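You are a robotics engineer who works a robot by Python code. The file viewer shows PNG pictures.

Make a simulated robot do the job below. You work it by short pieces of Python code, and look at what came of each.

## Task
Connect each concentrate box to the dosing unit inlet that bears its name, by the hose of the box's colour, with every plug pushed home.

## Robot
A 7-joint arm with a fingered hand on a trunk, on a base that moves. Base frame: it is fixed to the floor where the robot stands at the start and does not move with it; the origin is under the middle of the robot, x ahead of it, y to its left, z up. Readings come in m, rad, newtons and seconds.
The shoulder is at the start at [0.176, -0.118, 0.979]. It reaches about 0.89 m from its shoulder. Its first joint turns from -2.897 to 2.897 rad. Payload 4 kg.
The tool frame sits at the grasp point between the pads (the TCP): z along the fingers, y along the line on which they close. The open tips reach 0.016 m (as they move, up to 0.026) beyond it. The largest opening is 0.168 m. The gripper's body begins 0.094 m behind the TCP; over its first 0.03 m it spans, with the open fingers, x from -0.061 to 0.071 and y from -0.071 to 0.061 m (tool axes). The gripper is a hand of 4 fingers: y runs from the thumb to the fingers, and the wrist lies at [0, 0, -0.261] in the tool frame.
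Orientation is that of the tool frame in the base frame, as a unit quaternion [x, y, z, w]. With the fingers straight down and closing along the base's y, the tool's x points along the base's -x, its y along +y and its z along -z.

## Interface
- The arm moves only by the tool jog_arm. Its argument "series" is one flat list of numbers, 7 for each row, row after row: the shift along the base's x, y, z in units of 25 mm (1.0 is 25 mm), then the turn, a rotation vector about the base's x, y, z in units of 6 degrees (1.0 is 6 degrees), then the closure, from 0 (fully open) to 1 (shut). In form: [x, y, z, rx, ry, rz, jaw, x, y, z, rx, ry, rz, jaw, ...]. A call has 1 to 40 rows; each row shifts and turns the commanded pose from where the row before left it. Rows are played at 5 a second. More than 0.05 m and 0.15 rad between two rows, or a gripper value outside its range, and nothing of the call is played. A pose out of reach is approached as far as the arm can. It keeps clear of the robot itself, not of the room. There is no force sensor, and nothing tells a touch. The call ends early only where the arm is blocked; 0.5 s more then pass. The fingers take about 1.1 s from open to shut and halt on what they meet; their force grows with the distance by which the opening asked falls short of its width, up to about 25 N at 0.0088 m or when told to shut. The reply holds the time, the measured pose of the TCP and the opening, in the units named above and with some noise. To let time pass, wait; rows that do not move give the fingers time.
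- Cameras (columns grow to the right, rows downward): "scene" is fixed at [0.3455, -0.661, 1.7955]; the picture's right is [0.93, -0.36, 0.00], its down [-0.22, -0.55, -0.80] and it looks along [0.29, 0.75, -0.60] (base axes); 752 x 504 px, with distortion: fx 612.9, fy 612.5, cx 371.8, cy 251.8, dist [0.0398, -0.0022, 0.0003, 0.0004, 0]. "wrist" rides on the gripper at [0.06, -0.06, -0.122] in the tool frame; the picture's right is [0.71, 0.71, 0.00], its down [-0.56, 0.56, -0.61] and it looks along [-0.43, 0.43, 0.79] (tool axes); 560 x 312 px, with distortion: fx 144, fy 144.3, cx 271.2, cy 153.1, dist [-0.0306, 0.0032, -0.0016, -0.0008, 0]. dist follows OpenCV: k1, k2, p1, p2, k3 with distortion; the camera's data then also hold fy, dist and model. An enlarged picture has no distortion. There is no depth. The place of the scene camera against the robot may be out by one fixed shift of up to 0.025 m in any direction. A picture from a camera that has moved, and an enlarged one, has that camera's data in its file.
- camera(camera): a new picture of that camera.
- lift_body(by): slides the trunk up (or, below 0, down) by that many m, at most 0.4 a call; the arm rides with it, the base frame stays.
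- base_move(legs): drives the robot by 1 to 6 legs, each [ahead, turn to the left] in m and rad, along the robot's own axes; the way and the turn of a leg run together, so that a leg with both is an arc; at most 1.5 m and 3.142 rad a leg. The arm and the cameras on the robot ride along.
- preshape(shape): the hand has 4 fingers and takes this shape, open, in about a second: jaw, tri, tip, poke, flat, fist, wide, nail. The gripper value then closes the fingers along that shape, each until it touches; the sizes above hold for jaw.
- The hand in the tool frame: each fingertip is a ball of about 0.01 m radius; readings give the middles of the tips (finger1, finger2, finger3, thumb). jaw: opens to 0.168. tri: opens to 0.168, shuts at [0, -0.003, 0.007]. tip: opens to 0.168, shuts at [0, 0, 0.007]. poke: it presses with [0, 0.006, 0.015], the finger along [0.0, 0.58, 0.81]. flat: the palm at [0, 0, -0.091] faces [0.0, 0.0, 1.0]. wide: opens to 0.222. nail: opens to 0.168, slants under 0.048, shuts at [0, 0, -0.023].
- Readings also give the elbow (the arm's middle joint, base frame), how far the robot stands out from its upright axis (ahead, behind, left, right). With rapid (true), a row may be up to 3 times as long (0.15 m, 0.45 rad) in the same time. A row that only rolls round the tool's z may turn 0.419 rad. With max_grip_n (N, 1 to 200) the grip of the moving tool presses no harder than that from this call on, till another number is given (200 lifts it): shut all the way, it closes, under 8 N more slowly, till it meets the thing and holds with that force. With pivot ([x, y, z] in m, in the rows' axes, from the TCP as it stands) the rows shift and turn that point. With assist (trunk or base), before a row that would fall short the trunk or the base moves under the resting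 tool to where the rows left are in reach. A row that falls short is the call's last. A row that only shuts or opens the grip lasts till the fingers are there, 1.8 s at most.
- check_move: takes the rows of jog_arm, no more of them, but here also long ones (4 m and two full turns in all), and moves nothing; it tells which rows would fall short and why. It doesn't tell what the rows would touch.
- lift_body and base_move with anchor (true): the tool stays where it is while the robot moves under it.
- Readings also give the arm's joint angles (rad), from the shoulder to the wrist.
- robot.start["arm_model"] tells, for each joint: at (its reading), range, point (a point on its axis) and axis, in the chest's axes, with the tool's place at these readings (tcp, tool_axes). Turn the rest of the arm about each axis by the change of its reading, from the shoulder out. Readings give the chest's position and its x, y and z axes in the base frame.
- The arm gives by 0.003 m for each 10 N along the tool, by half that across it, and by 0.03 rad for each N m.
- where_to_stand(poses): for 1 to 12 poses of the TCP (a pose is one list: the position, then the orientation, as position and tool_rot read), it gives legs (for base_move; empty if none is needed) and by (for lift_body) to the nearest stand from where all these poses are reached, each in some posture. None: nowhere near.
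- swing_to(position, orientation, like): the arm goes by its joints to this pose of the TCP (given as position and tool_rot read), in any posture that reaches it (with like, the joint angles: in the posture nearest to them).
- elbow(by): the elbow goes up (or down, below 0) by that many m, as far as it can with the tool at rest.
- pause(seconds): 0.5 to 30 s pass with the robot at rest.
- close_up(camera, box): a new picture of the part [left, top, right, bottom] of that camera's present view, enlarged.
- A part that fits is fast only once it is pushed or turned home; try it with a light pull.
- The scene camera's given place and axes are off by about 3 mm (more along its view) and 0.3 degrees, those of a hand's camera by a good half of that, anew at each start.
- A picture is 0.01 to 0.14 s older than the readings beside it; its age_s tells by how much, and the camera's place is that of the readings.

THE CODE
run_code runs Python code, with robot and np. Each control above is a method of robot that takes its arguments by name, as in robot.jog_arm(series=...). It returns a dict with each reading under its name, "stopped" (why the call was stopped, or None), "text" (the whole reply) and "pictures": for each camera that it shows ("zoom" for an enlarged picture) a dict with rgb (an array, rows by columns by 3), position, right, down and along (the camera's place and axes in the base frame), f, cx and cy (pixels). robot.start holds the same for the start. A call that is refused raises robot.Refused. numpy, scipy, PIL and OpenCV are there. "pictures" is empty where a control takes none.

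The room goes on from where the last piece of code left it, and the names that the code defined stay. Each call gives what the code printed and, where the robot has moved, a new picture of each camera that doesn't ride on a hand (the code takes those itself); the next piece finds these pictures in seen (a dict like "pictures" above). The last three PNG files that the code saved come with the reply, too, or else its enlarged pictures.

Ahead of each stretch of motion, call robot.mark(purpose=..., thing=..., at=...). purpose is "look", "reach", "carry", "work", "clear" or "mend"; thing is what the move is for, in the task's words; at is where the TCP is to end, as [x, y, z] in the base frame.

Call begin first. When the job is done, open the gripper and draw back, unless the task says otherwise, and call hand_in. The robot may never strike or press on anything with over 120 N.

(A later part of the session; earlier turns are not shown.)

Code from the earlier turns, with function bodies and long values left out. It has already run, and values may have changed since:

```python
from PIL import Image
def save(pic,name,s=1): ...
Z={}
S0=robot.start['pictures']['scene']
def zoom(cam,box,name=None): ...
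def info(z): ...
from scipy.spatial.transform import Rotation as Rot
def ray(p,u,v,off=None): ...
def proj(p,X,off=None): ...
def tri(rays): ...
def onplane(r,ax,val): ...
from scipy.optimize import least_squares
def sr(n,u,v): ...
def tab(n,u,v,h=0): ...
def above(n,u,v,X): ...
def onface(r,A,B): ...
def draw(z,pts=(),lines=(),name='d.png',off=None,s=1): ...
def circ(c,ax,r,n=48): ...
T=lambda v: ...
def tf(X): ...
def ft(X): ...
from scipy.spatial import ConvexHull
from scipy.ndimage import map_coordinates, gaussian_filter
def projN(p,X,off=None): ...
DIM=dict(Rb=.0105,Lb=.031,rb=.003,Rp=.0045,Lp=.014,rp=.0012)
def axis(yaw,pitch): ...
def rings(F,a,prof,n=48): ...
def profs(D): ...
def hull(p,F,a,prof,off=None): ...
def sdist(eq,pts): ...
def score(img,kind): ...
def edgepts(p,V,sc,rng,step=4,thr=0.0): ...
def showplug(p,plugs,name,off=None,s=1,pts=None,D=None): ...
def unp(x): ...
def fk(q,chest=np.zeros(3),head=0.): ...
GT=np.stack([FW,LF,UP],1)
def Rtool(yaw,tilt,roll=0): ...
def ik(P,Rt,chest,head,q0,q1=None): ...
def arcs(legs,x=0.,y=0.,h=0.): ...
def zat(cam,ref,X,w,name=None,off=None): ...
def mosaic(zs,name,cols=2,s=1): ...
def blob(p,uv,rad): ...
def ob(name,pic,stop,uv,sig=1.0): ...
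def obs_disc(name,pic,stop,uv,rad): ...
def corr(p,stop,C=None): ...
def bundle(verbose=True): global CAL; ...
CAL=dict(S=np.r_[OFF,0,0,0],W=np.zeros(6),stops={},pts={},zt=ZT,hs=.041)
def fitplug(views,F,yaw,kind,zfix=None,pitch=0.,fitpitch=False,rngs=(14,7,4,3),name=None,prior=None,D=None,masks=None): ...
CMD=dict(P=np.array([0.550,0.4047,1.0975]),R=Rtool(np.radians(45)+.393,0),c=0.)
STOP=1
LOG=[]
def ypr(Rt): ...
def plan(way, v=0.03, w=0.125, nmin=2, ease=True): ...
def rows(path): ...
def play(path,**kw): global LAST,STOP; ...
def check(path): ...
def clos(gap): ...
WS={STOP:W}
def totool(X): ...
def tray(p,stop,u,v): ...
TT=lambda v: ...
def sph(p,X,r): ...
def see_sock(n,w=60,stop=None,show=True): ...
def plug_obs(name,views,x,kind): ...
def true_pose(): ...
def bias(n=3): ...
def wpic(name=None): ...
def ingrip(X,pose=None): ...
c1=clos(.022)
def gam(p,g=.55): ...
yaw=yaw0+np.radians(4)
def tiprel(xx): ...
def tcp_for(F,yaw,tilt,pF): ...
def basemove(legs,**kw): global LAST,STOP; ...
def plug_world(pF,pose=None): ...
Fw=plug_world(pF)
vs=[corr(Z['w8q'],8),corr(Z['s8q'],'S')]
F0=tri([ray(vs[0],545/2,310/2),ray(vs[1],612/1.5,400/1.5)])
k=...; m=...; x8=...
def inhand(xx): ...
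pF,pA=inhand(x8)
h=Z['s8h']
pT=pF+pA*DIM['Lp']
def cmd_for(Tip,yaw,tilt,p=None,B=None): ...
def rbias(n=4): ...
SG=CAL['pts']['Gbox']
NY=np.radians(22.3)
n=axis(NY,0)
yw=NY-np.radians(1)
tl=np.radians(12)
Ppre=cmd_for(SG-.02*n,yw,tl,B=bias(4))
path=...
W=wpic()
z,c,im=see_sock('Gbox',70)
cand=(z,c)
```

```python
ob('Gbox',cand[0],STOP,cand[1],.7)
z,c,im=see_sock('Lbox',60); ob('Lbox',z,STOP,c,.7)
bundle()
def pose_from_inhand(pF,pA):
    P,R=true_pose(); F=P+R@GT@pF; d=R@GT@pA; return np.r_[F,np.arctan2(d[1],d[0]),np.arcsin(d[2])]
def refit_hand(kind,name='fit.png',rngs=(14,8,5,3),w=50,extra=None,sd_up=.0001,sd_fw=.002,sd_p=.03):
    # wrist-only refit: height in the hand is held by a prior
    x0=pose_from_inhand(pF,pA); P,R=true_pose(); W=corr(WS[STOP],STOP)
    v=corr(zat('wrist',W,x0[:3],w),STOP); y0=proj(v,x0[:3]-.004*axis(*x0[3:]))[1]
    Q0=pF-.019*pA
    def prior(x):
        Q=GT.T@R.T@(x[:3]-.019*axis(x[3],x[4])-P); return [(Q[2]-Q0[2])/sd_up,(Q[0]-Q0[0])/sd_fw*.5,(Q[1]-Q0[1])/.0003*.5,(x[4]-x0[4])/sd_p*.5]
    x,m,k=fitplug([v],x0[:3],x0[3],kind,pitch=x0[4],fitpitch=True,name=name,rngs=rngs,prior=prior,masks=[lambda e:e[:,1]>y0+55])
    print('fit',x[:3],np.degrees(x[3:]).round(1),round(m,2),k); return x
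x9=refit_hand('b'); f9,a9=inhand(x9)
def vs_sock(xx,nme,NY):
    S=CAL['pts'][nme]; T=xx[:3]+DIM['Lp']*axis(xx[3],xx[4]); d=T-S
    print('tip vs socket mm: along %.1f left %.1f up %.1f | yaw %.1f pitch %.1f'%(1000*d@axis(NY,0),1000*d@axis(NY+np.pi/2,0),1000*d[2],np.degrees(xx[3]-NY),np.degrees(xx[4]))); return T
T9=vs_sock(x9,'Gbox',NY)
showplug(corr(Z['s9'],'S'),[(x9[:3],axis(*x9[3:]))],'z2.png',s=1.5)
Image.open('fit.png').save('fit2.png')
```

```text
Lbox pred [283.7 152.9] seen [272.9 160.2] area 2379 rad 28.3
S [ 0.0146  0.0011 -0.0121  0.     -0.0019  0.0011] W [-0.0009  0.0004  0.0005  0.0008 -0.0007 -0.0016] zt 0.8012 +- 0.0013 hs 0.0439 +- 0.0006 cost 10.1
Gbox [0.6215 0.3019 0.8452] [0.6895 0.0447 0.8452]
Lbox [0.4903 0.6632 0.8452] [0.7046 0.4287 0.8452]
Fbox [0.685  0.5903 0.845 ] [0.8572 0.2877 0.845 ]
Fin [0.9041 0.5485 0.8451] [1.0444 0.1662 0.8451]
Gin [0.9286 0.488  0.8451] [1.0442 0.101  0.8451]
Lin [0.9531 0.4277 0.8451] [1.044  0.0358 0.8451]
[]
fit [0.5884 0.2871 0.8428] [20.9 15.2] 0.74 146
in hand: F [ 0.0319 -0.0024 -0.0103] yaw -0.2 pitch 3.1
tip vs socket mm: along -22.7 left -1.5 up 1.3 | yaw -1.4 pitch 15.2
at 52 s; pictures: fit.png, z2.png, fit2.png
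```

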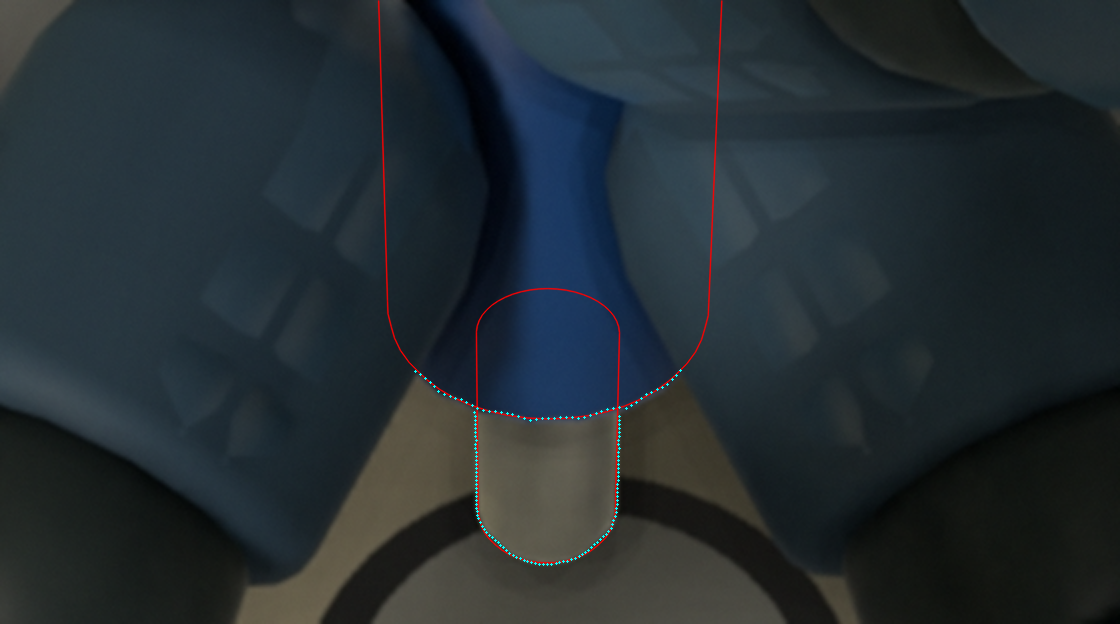

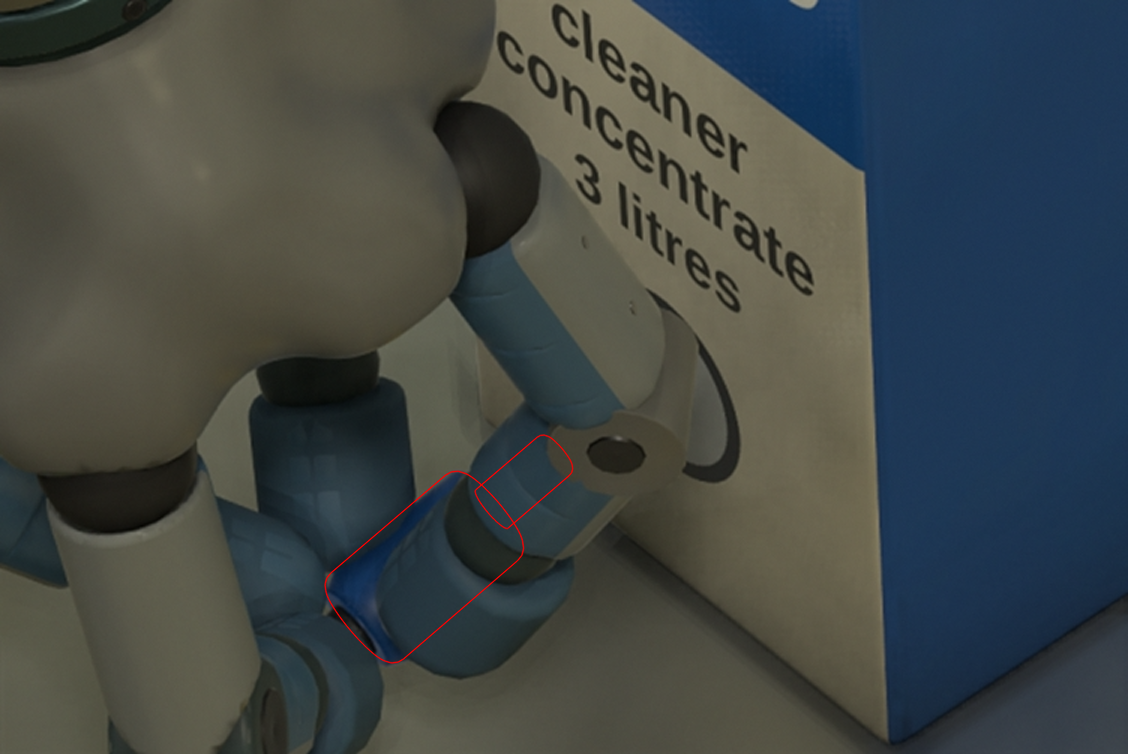

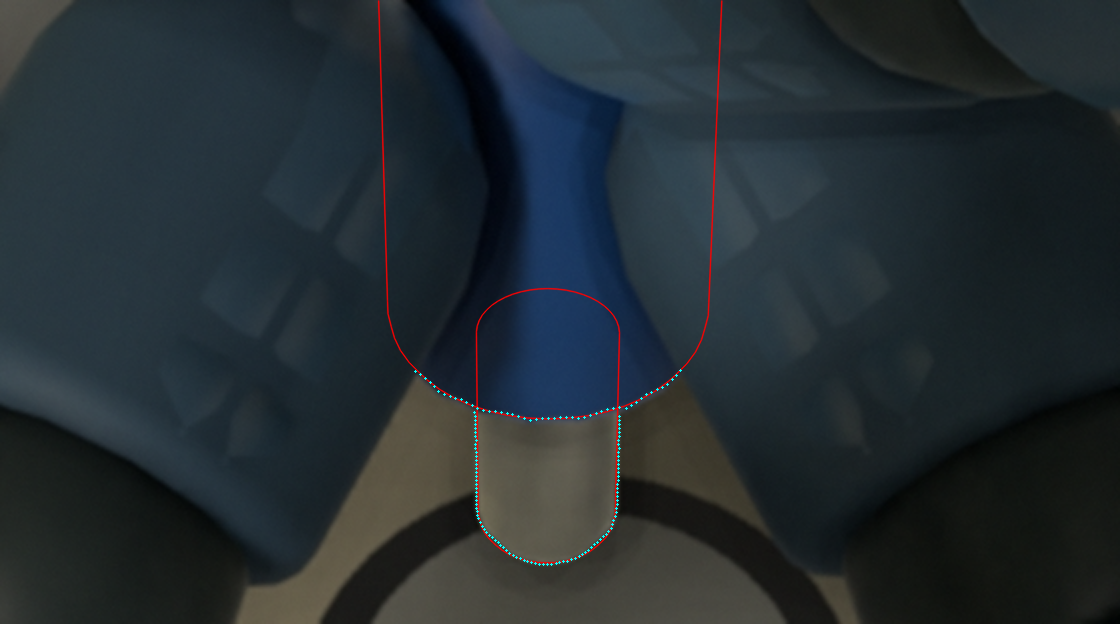

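```python
def fit_ring(v,S,NY,Rr=None,rngs=(14,6,4),sign=-1,name=None):
    nn=axis(NY,0); g=gaussian_filter(np.asarray(v['rgb'],float).mean(2),.7); sc=sign*g/100
    x=np.r_[S,Rr or .0185]
    for rng in rngs:
        q=projN(v,np.array(circ(x[:3],nn,x[3],97))[:-1]); E=edgepts(v,q,sc,rng,4,.03)
        def res(y):
            q=projN(v,np.array(circ(y[:3],nn,y[3],193))[:-1]); r=sdist(ConvexHull(q).equations,E); r=np.sign(r)*np.sqrt(np.log1p((r/.7)**2))*.7
            return np.r_[r,(y[3]-Rr)/1e-6 if Rr else ((y[:3]-S)@nn)/1e-5]
        x=least_squares(res,x,x_scale=.001).x
    if name: draw(v,lines=[(circ(x[:3],nn,x[3]),(255,0,0))],name=name,s=2)
    return x,len(E)
xr,k=fit_ring(corr(cand[0],9),CAL['pts']['Gbox'],NY,name='ring.png'); print(xr,xr[:3]-CAL['pts']['Gbox'],k)
xs,k=fit_ring(corr(Z['sGbox'],'S'),CAL['pts']['Gbox'],NY); print(xs,xs[:3]-CAL['pts']['Gbox'],k)
RR=xs[3]
pF,pA=f9,a9; pT=pF+pA*DIM['Lp']
def pose_for(p,X,yaw,tilt):
    # commanded pose that puts grip-frame point p at X, from the present true-minus-commanded error
    P,R=true_pose(); dR=R@CMD['R'].T; B=P-CMD['P']
    return np.array(X)-dR@Rtool(yaw,tilt)@GT@p-B
SG=CAL['pts']['Gbox']; tl=np.radians(9); yw=NY+np.radians(.3)
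PA=pose_for(pT,SG-.003*n,yw,tl)
robot.mark(purpose='work',thing='plug of the blue hose into the GLASS box',at=[float(v) for v in PA+.017*n])
r=play(plan([(PA,yw,tl,c1)],v=.006,w=.03))
W=wpic()
zr=zat('wrist',corr(W,STOP),SG,70); vr=corr(zr,STOP); save(gam(vr),'z.png',2)
xr,k=fit_ring(vr,SG,NY,Rr=RR); print('ring',(xr[:3]-SG)*1000,k)
ob('Gbox',zr,STOP,proj(vr,xr[:3]),1.0)
z,c,im=see_sock('Lbox',60); ob('Lbox',z,STOP,c,.7); bundle(False)
x10=refit_hand('b'); f10,a10=inhand(x10); vs_sock(x10,'Gbox',NY)
```

```text
[0.6215 0.3019 0.8454 0.0178] [-0.      0.      0.0003] 137
[0.6217 0.3014 0.8459 0.0179] [ 0.0002 -0.0004  0.0007] 121
stop 10 t 53.1 stopped None pos [0.5735 0.2845 0.8479] err mm [-3.1 -0.6 -1.2] rot err [ 0.0014 -0.008  -0.0032] gap 0.0322
  q [-1.009, 1.803, 0.251, 2.199, -0.138, 0.569, -1.499] chest [0.1621, 0.1951, 1.0588] tips [[0.0072, -0.0006, -0.0018], [0.0003, 0.0174, 0.0032], [-0.0192, 0.0001, 0.0027], [0.0009, -0.0148, 0.0006]]
ring [ 1.5816  0.7383 -1.1839] 82
Lbox pred [302.1 153.3] seen [276.4 151.5] area 2263 rad 29.9
fit [0.6035 0.2949 0.8433] [22.1 12. ] 0.49 130
in hand: F [ 0.0312 -0.0019 -0.0104] yaw -0.4 pitch 2.5
tip vs socket mm: along -5.7 left 0.1 up 1.1 | yaw -0.2 pitch 12.0
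at 57 s; pictures: scene, ring.png, z.png, fit.png
```

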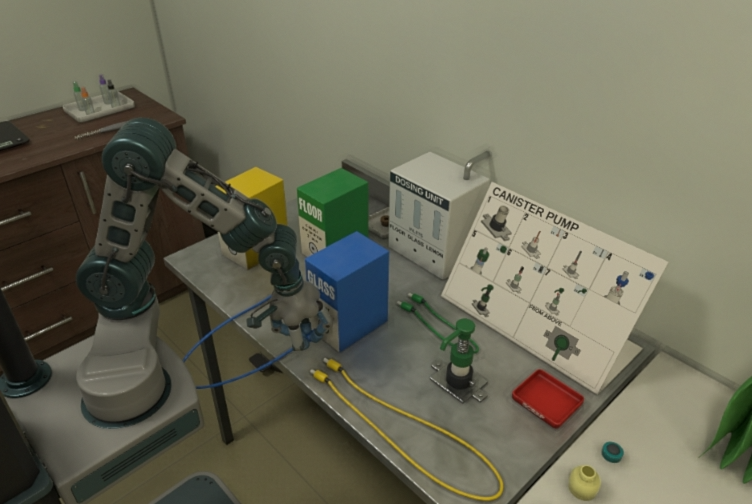

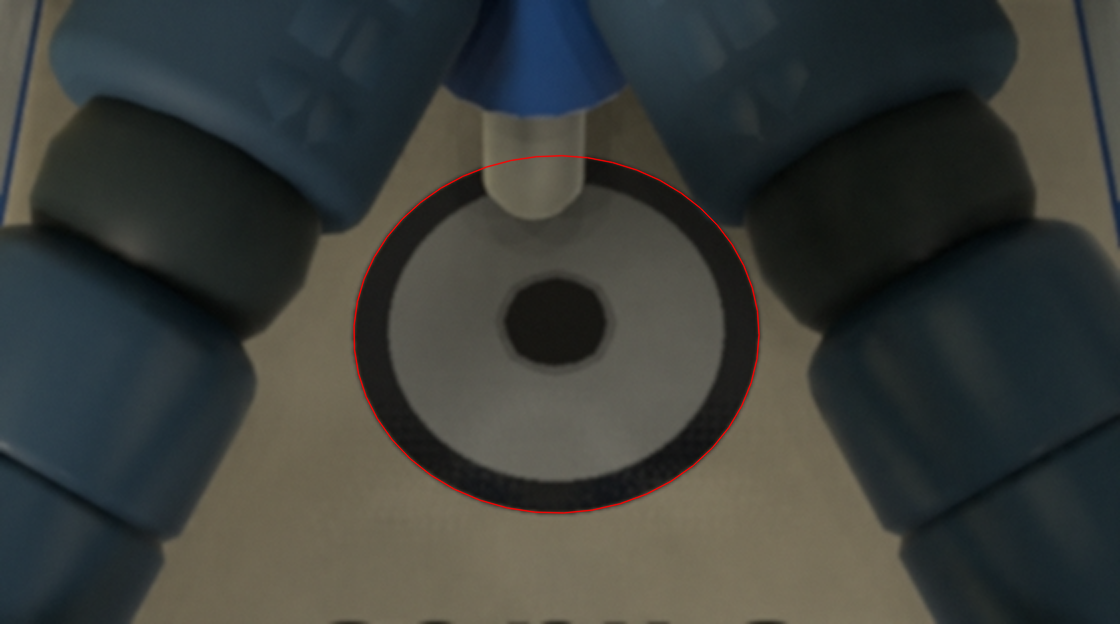

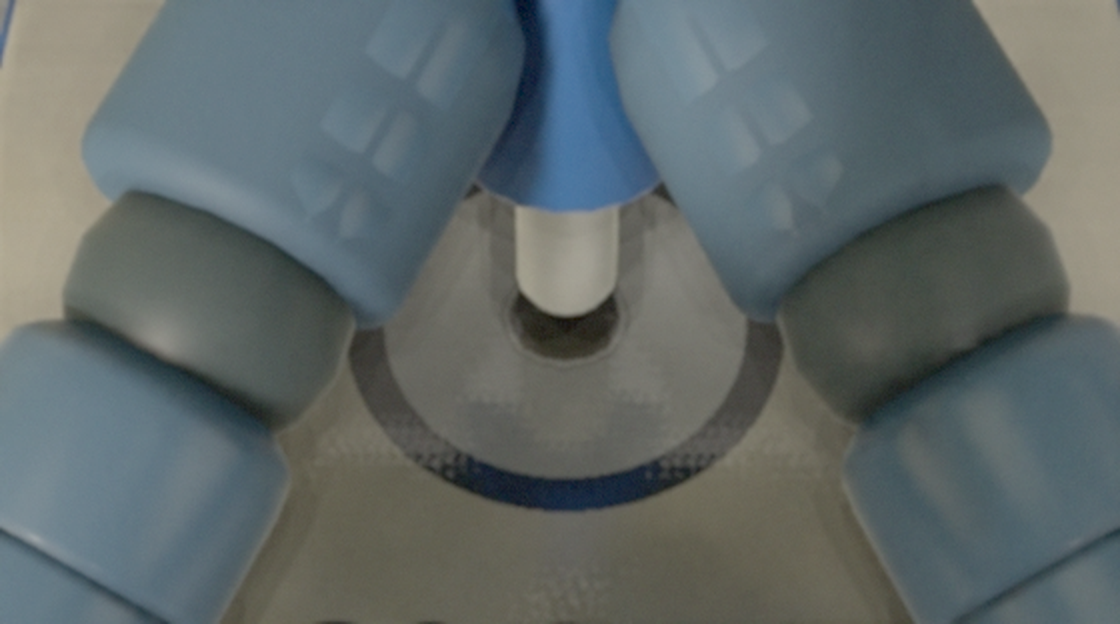

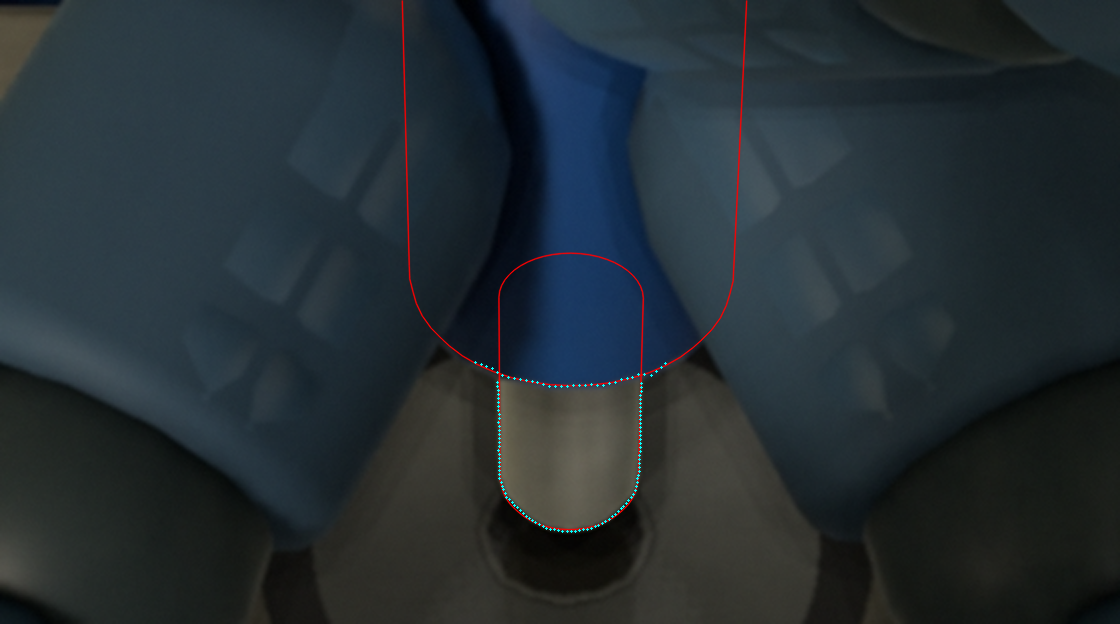

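```python
def two_view(kind,x0,name='fit2.png',ws=50,rngs=(8,5,3),wmask=True,smask=None):
    W=corr(WS[STOP],STOP); v=corr(zat('wrist',W,x0[:3],ws),STOP); y0=proj(v,x0[:3]-.004*axis(*x0[3:]))[1]
    s=corr(zat('scene',corr(S0,'S'),x0[:3]-.008*axis(*x0[3:]),60),'S')
    return v,s,y0
v,s,y0=two_view('b',x10)
showplug(s,[(x10[:3],axis(*x10[3:]))],'z2.png',s=2)
```

```text
at 60 s; pictures: z2.png
```

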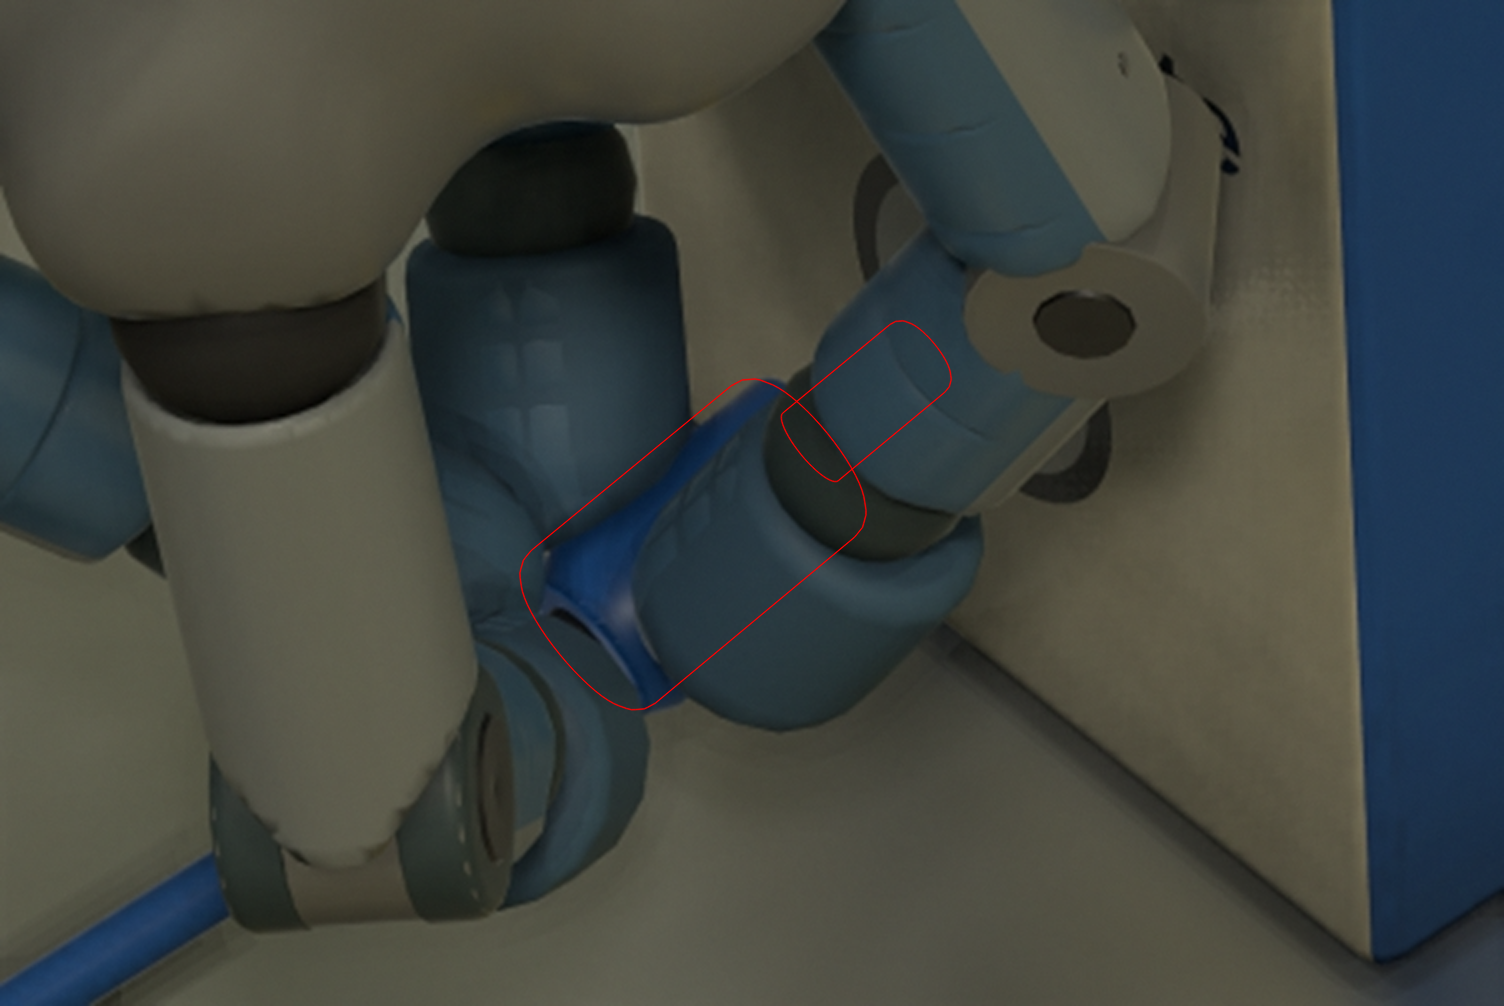

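```python
def free_mask(p,cen):
    sb=score(p['rgb'],'b'); g=np.asarray(p['rgb'],float).mean(2)
    def f(e):
        d=e-cen; d/=np.linalg.norm(d,axis=1)[:,None]; o=e+5*d
        return (map_coordinates(sb,[o[:,1],o[:,0]],order=1,mode='nearest')<.08)&(map_coordinates(g,[o[:,1],o[:,0]],order=1,mode='nearest')>42)
    return f
def fit2(kind,x0,rngs=(14,8,5,3),name='fit2.png',vs=None,pin_scene=False):
    v,s,y0=vs or two_view(kind,x0); pr=profs(DIM)
    SC=[(score(p['rgb'],kind),score(p['rgb'],'w')) for p in (v,s)]; x=x0.copy()
    for rng in rngs:
        E=[]; a=axis(x[3],x[4])
        for j,(p,(sb,sw)) in enumerate(zip((v,s),SC)):
            Vb,eb=hull(p,x[:3],a,pr[0]); Vp,ep=hull(p,x[:3],a,pr[1])
            e=edgepts(p,Vb,sb,rng,3 if j==0 else 2,.03)
            if len(e): e=e[e[:,1]>y0+55] if j==0 else e[free_mask(p,Vb.mean(0))(e)]
            E.append((j,0,e))
            if j==0 or pin_scene:
                e=edgepts(p,Vp,sw,rng,2,.02)
                if len(e): e=e[sdist(eb,e)>3]
                E.append((j,1,e))
        def res(y):
            a=axis(y[3],y[4]); r=np.concatenate([sdist(hull((v,s)[j],y[:3],a,pr[k])[1],e)*(1.5 if j else 1) for j,k,e in E if len(e)])
            r=np.sign(r)*np.sqrt(np.log1p((r/1.2)**2))*1.2
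            return np.r_[r,(y[:3]-x0[:3])/.003,(y[3:]-x0[3:])/.04]
        x=least_squares(res,x,x_scale=[.001]*3+[.05]*2).x
    ims=[]
    for j,p in enumerate((v,s)):
        showplug(p,[(x[:3],axis(x[3],x[4]))],name,None,1.6 if j==0 else 1,np.concatenate([e for jj,k,e in E if jj==j])); ims.append(np.array(Image.open(name)))
    mosaic(ims,'_'+name,2); print('fit2',x[:3],np.degrees(x[3:]).round(1),[len(e) for _,_,e in E]); return x
x10b=fit2('b',x10,vs=(v,s,y0)); vs_sock(x10b,'Gbox',NY); inhand(x10b)
```

```text
fit2 [0.6054 0.2957 0.8418] [22.1 12.4] [44, 97, 42]
tip vs socket mm: along -3.7 left 0.1 up -0.3 | yaw -0.2 pitch 12.4
in hand: F [ 0.033  -0.0019 -0.0123] yaw -0.4 pitch 3.0
at 60 s; pictures: fit2.png, _fit2.png
```

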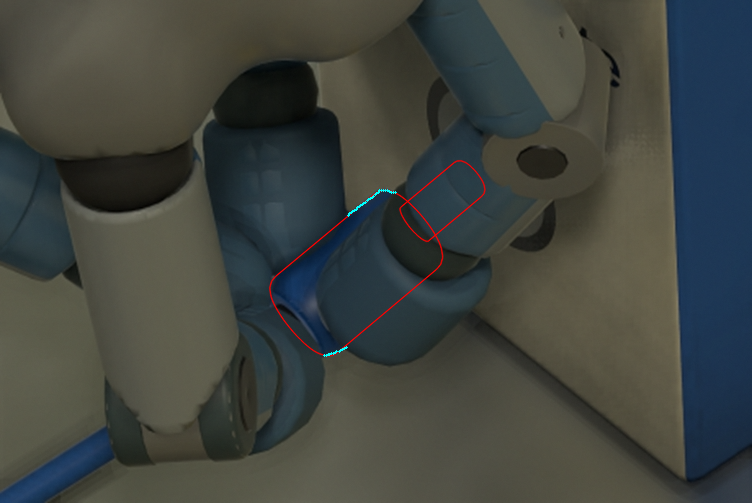

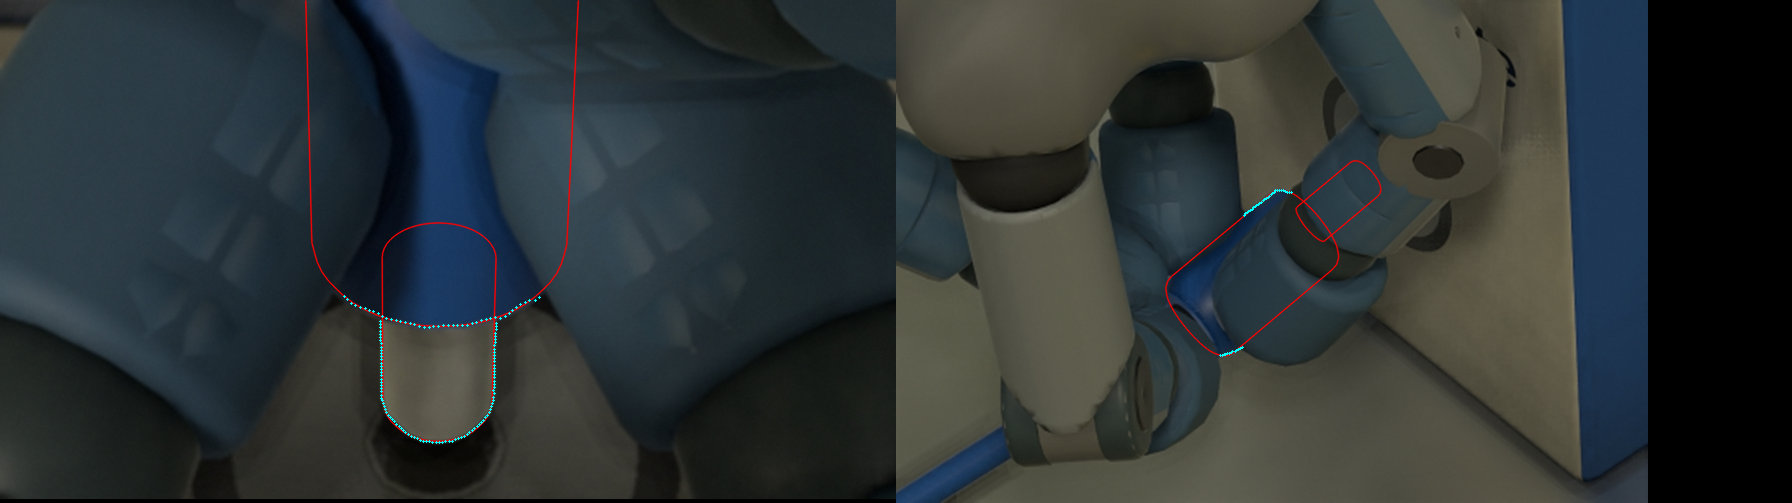

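```python
def rel_path(steps,Qw):
    # steps: (shift of the pinch point, tilt, closure), about the world point Qw that rides with the hand
    y=ypr(CMD['R']); q=CMD['R'].T@(Qw-CMD['P']); out=[]
    for d,t,c in steps:
        R=Rtool(y[0],t,y[2]); out.append((Qw+np.array(d)-R@q,R,c))
    return out
up=np.array([0,0,1.])
def Qcmd(xx,d=.019): return xx[:3]-d*axis(xx[3],xx[4])-(true_pose()[0]-CMD['P'])
Qw=Qcmd(x10b)
path=rel_path([(n*s+up*.0005*min(1,s/.003),np.radians(t),c1) for s,t in ((.002,9),(.0037,9),(.0052,9.3),(.0067,10))],Qw)
r=play(path)
def look_insert(nme,NY,kind,x0,ring=True,other=None):
    W=wpic(); S=CAL['pts'][nme]
    zr=zat('wrist',corr(W,STOP),S,70); vr=corr(zr,STOP); save(gam(vr),'z.png',2)
    if ring:
        xr,k=fit_ring(vr,S,NY,Rr=RR,rngs=(18,8,4)); print('ring',((xr[:3]-S)*1000).round(1),k)
        uv=proj(vr,xr[:3]); o,d=ray(vr,*uv); e=np.zeros(6); e[:3]=(S-o)-d*((S-o)@d); CAL['stops'][STOP]=e
    x=fit2(kind,x0); vs_sock(x,nme,NY); inhand(x); return x
x0=x10b.copy(); x0[:3]+=n*.0067+up*.0005
x11=look_insert('Gbox',NY,'b',x0)
```

```text
stop 11 t 63.0 stopped None pos [0.5805 0.286  0.8487] err mm [-2.1 -1.5 -0.6] rot err [-0.003  -0.0022 -0.0073] gap 0.0322
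  q [-1.005, 1.794, 0.257, 2.192, -0.145, 0.56, -1.487] chest [0.162, 0.195, 1.0588] tips [[0.0072, -0.0006, -0.0018], [0.0003, 0.0174, 0.0032], [-0.0179, -0.0002, 0.0028], [0.0009, -0.0148, 0.0006]]
ring [-1.  0. -0.] 68
fit2 [0.6108 0.2979 0.8419] [21.9  9.6] [33, 89, 40]
tip vs socket mm: along 2.2 left 0.1 up -0.8 | yaw -0.4 pitch 9.6
in hand: F [ 0.0304  0.     -0.0128] yaw -0.3 pitch -0.4
at 65 s; pictures: scene, z.png, fit2.png, _fit2.png
```

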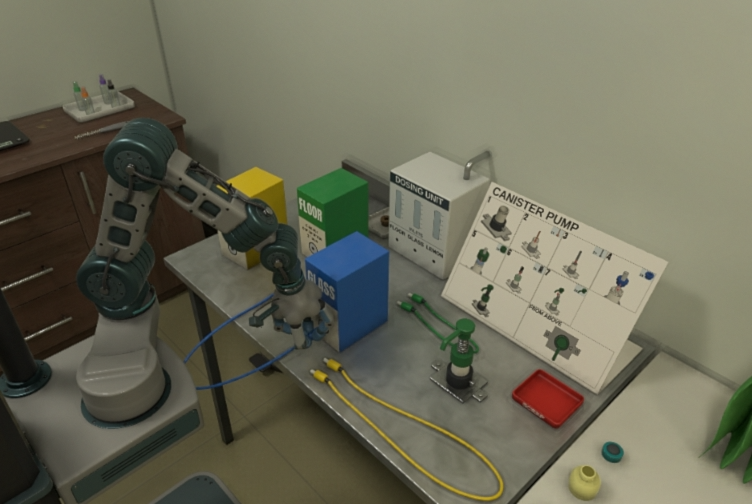

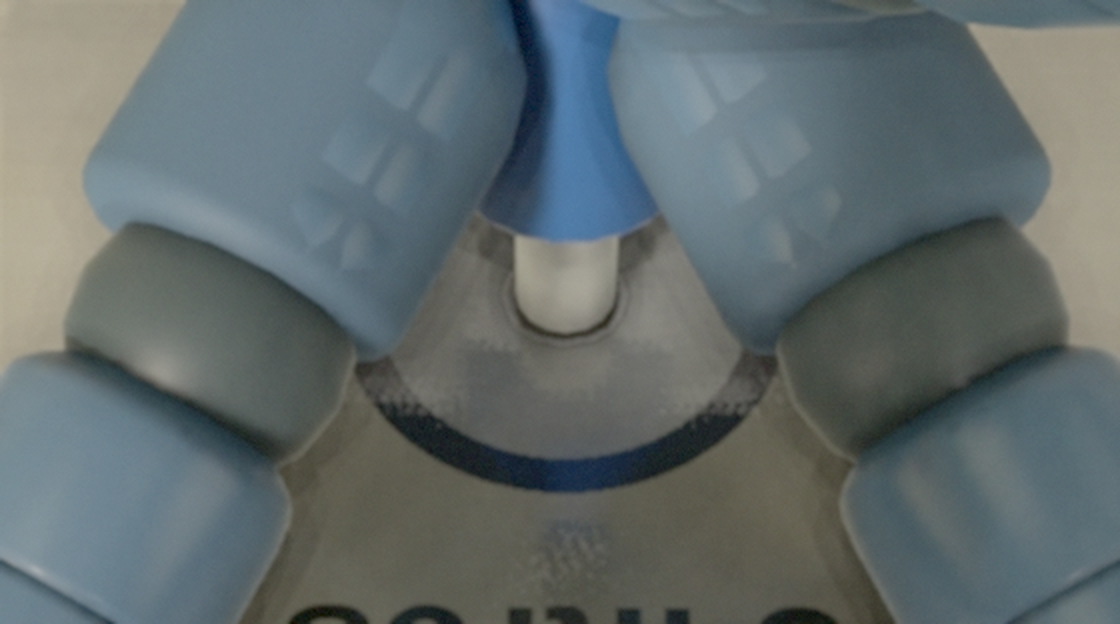

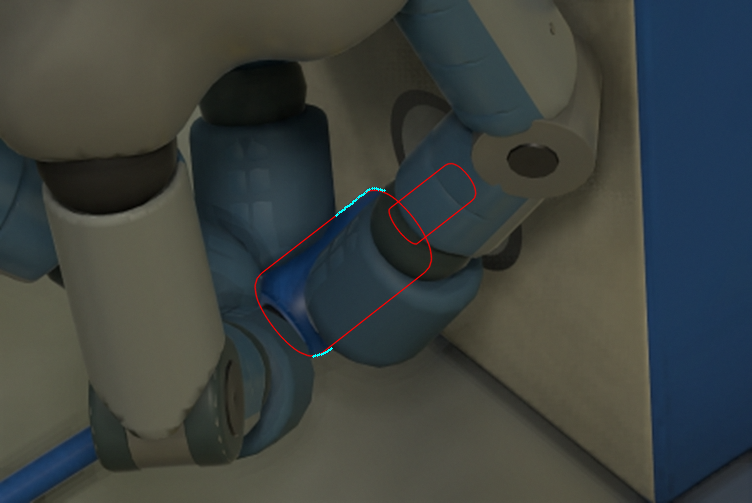

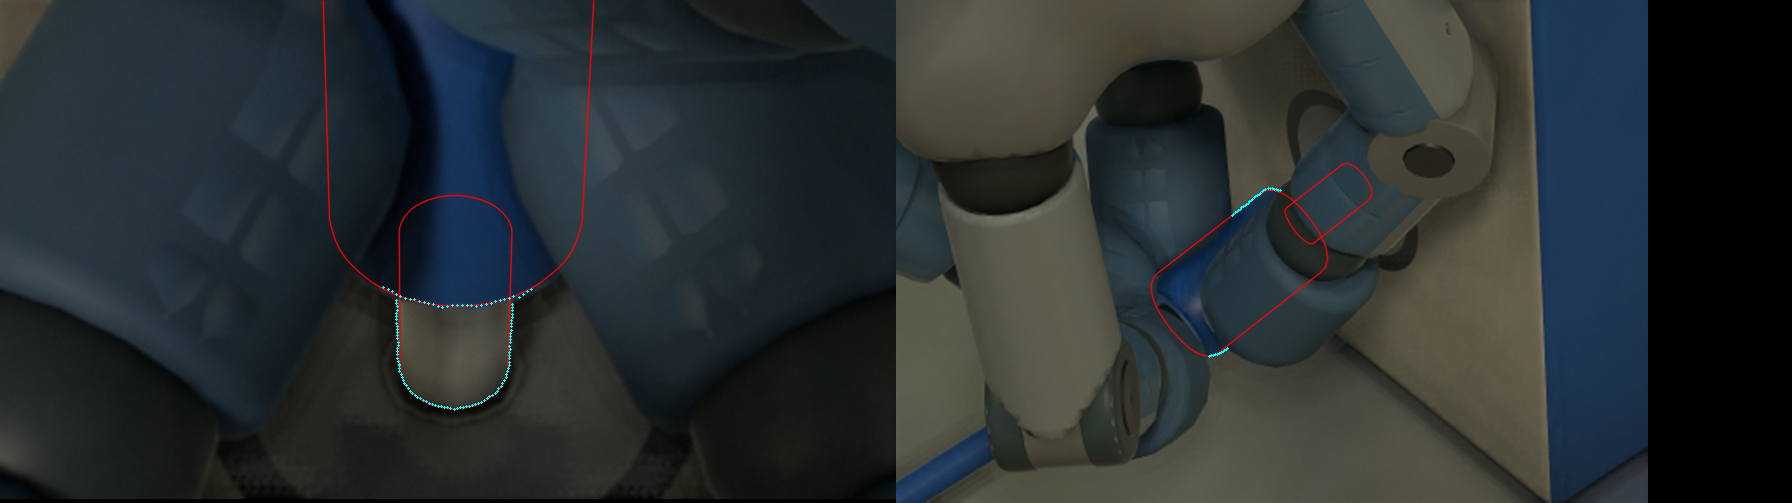

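```python
CLIP=None
def hull(p,F,a,prof,off=None):
    X=rings(F,a,prof)
    if CLIP is not None:
        S,nn=CLIP; t=np.maximum((X-S)@nn+.0002,0)/(a@nn); X=X-t[:,None]*a
    q=projN(p,X,off); h=ConvexHull(q); return q[h.vertices],h.equations
CLIP=(SG,n)
x11=fit2('b',x0); vs_sock(x11,'Gbox',NY)
Qw=Qw+n*.0067+up*.0005
path=rel_path([(n*s+up*u,np.radians(t),c1) for s,u,t in ((.0008,.0006,11.5),(.0018,.0013,13),(.0029,.002,14.5),(.004,.0027,16))],Qw)
r=play(path); Qw=Qw+n*.004+up*.0027
x0=x11.copy(); x0[:3]+=n*.004+up*.001; x0[4]=np.radians(9)
x12=look_insert('Gbox',NY,'b',x0)
```

```text
fit2 [0.6111 0.2982 0.8422] [20.8 13.8] [34, 88, 41]
tip vs socket mm: along 2.5 left 0.0 up 0.4 | yaw -1.5 pitch 13.8
stop 12 t 70.7 stopped None pos [0.5823 0.2875 0.85  ] err mm [-3.1 -1.2 -0.3] rot err [ 0.0011 -0.0027 -0.0034] gap 0.0322
  q [-1.012, 1.883, 0.229, 2.264, -0.239, 0.456, -1.529] chest [0.1617, 0.1949, 1.0588] tips [[0.0072, -0.0006, -0.0018], [0.0003, 0.0174, 0.0032], [-0.0179, -0.0002, 0.0028], [0.0009, -0.0148, 0.0006]]
ring [ 1.6  0.7 -1.2] 49
fit2 [0.6122 0.2986 0.8429] [21.4 10.2] [0, 63, 41]
tip vs socket mm: along 3.8 left 0.1 up 0.3 | yaw -0.9 pitch 10.2
in hand: F [ 0.0286 -0.0011 -0.0158] yaw -1.0 pitch -6.0
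at 74 s; pictures: scene, z.png, fit2.png, _fit2.png
```

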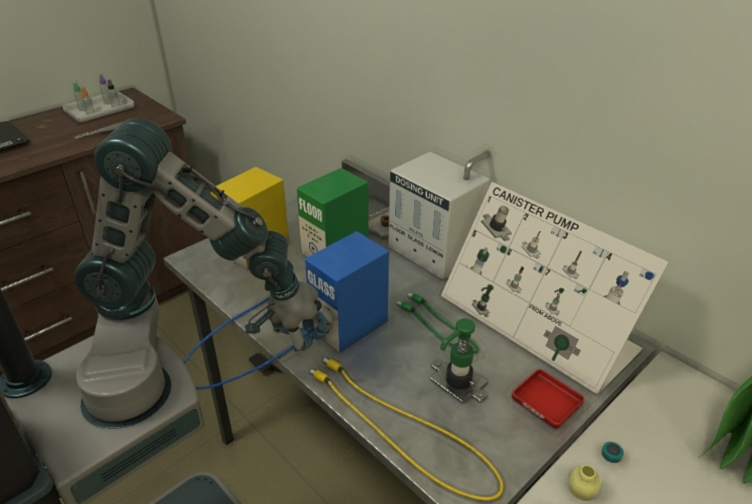

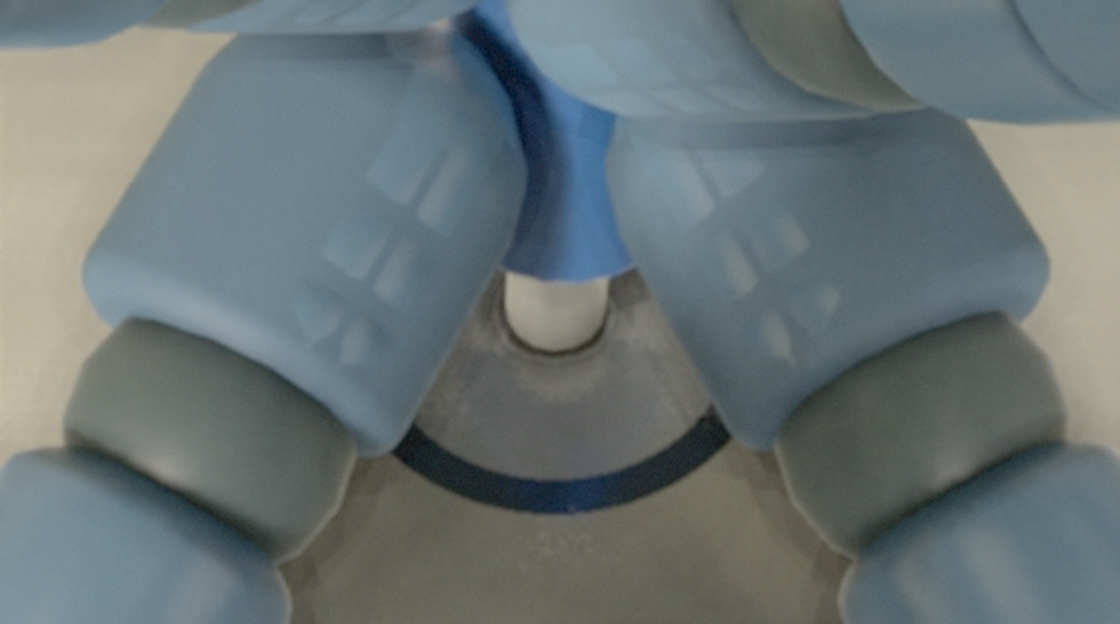

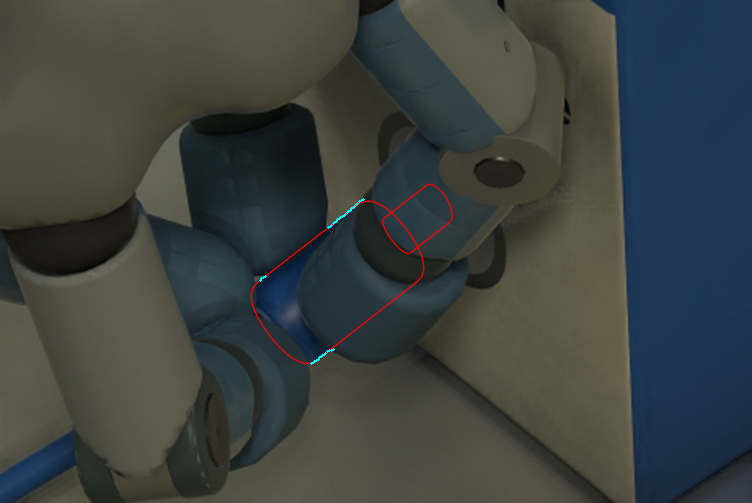

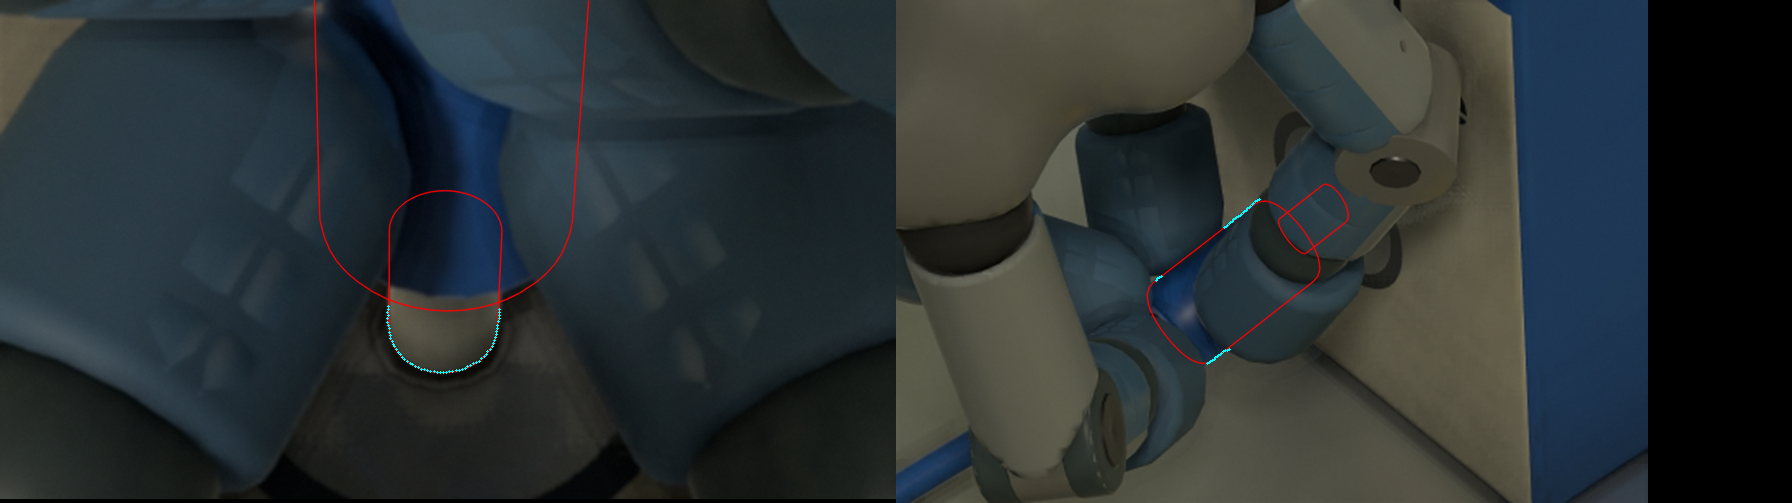

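```python
vs=two_view('b',x12); vs=(vs[0],vs[1],vs[2]-14)
x0=x12.copy(); x0[:3]-=n*.001
x12=fit2('b',x0,vs=vs); vs_sock(x12,'Gbox',NY); inhand(x12); tiprel(x12)
Z['s12']=zat('scene',corr(S0,'S'),x12[:3]-.015*n,45); save(gam(Z['s12']),'z.png',2)
```

```text
fit2 [0.6114 0.2985 0.8424] [19.9 11.7] [33, 71, 40]
tip vs socket mm: along 2.9 left 0.0 up 0.2 | yaw -2.4 pitch 11.7
in hand: F [ 0.0277 -0.0008 -0.016 ] yaw -2.5 pitch -4.5
  tip along -0.0347 lat 0.0039 up 0.0152
  tip along -0.0171 lat 0.0125 up 0.0116
  tip along -0.0156 lat -0.0128 up 0.0118
  tip along -0.0394 lat -0.0108 up 0.0122
at 78 s; pictures: fit2.png, _fit2.png, z.png
```

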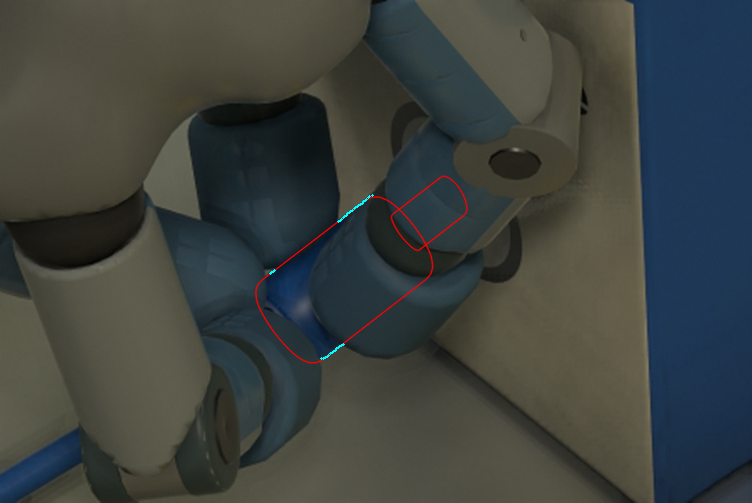

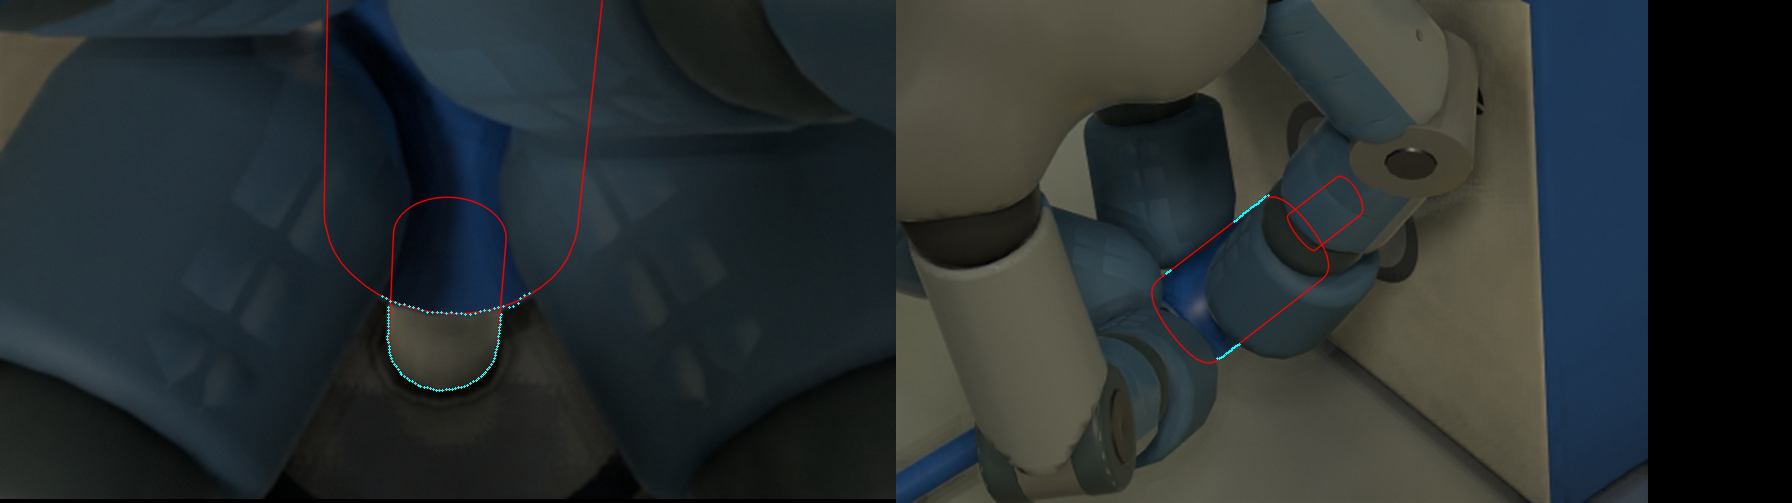

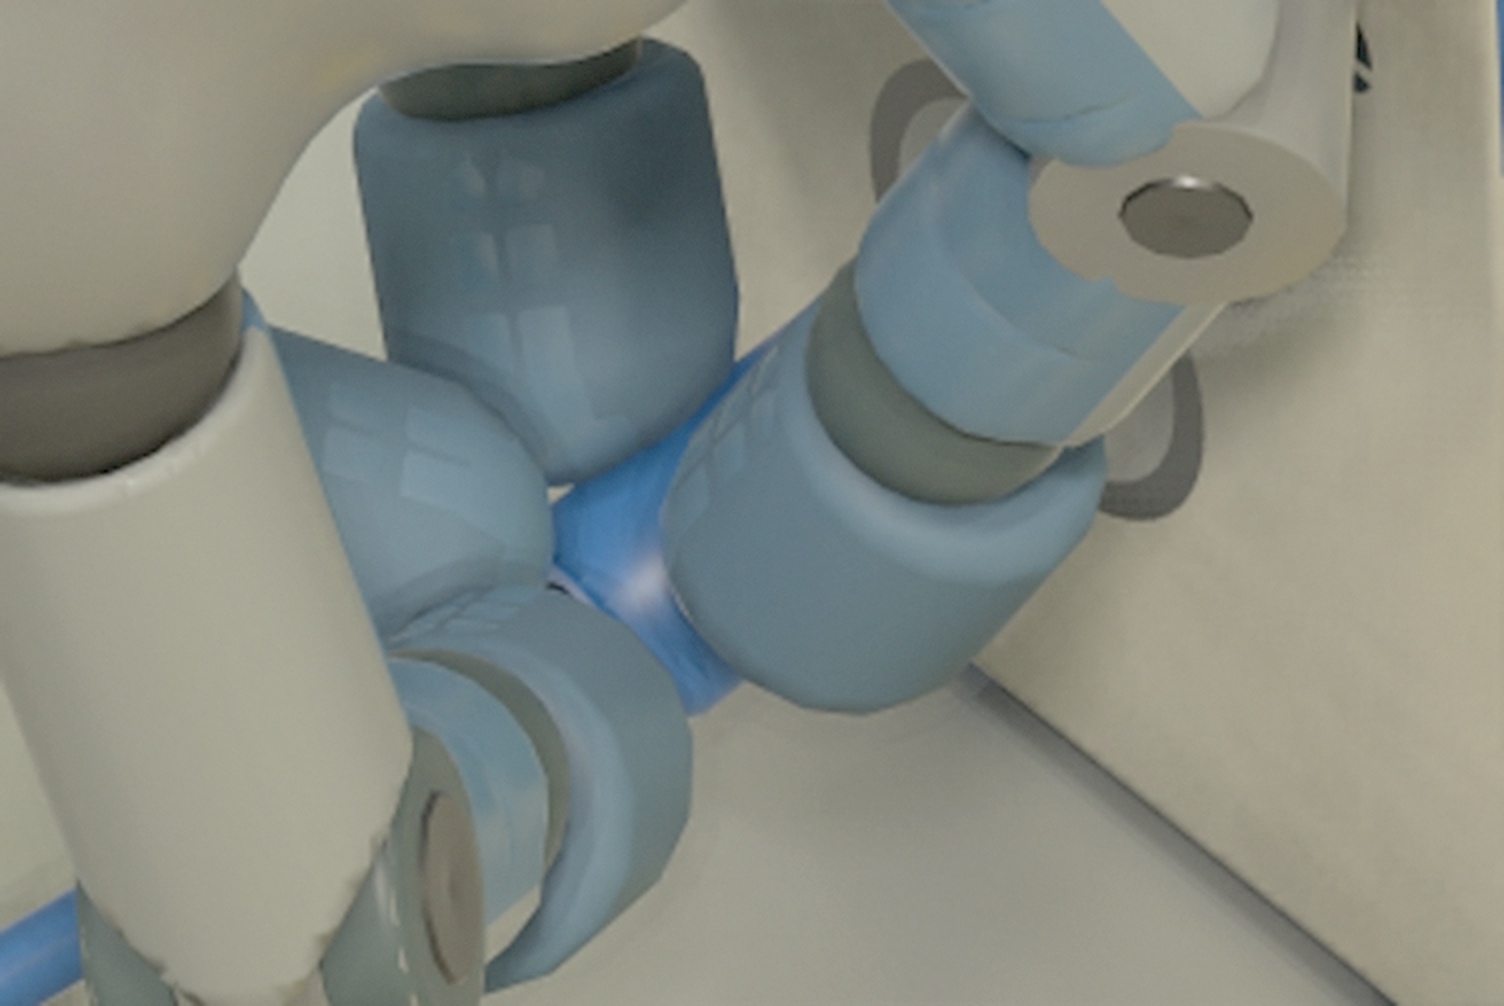

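```python
robot.mark(purpose='work',thing='plug of the blue hose into the GLASS box',at=[float(v) for v in CMD['P']+n*.008-up*.008])
co=clos(.040)
path=rel_path([(-n*.0015+up*.0005,np.radians(18),co),(-n*.003+up*.001,np.radians(20),co),(-n*.003+up*.001,np.radians(20),co)],Qw)
r=play(path); Qw=Qw-n*.003+up*.001
W=wpic(); zr=zat('wrist',corr(W,STOP),SG-.015*n,110); save(gam(zr),'z.png',2)
Z['s13']=zat('scene',corr(S0,'S'),x12[:3]-.015*n,70); save(gam(Z['s13']),'z2.png',1.5)
```

```text
stop 13 t 78.9 stopped None pos [0.5813 0.2864 0.8509] err mm [-0.8 -0.9  0.8] rot err [ 0.0021 -0.0059 -0.0019] gap 0.0401
  q [-1.019, 1.958, 0.213, 2.318, -0.305, 0.379, -1.578] chest [0.162, 0.1952, 1.0588] tips [[0.0286, 0.0, 0.0069], [0.0003, 0.03, 0.0069], [-0.0292, 0.0002, 0.0072], [0.0, -0.0297, 0.0058]]
at 80 s; pictures: scene, z.png, z2.png
```

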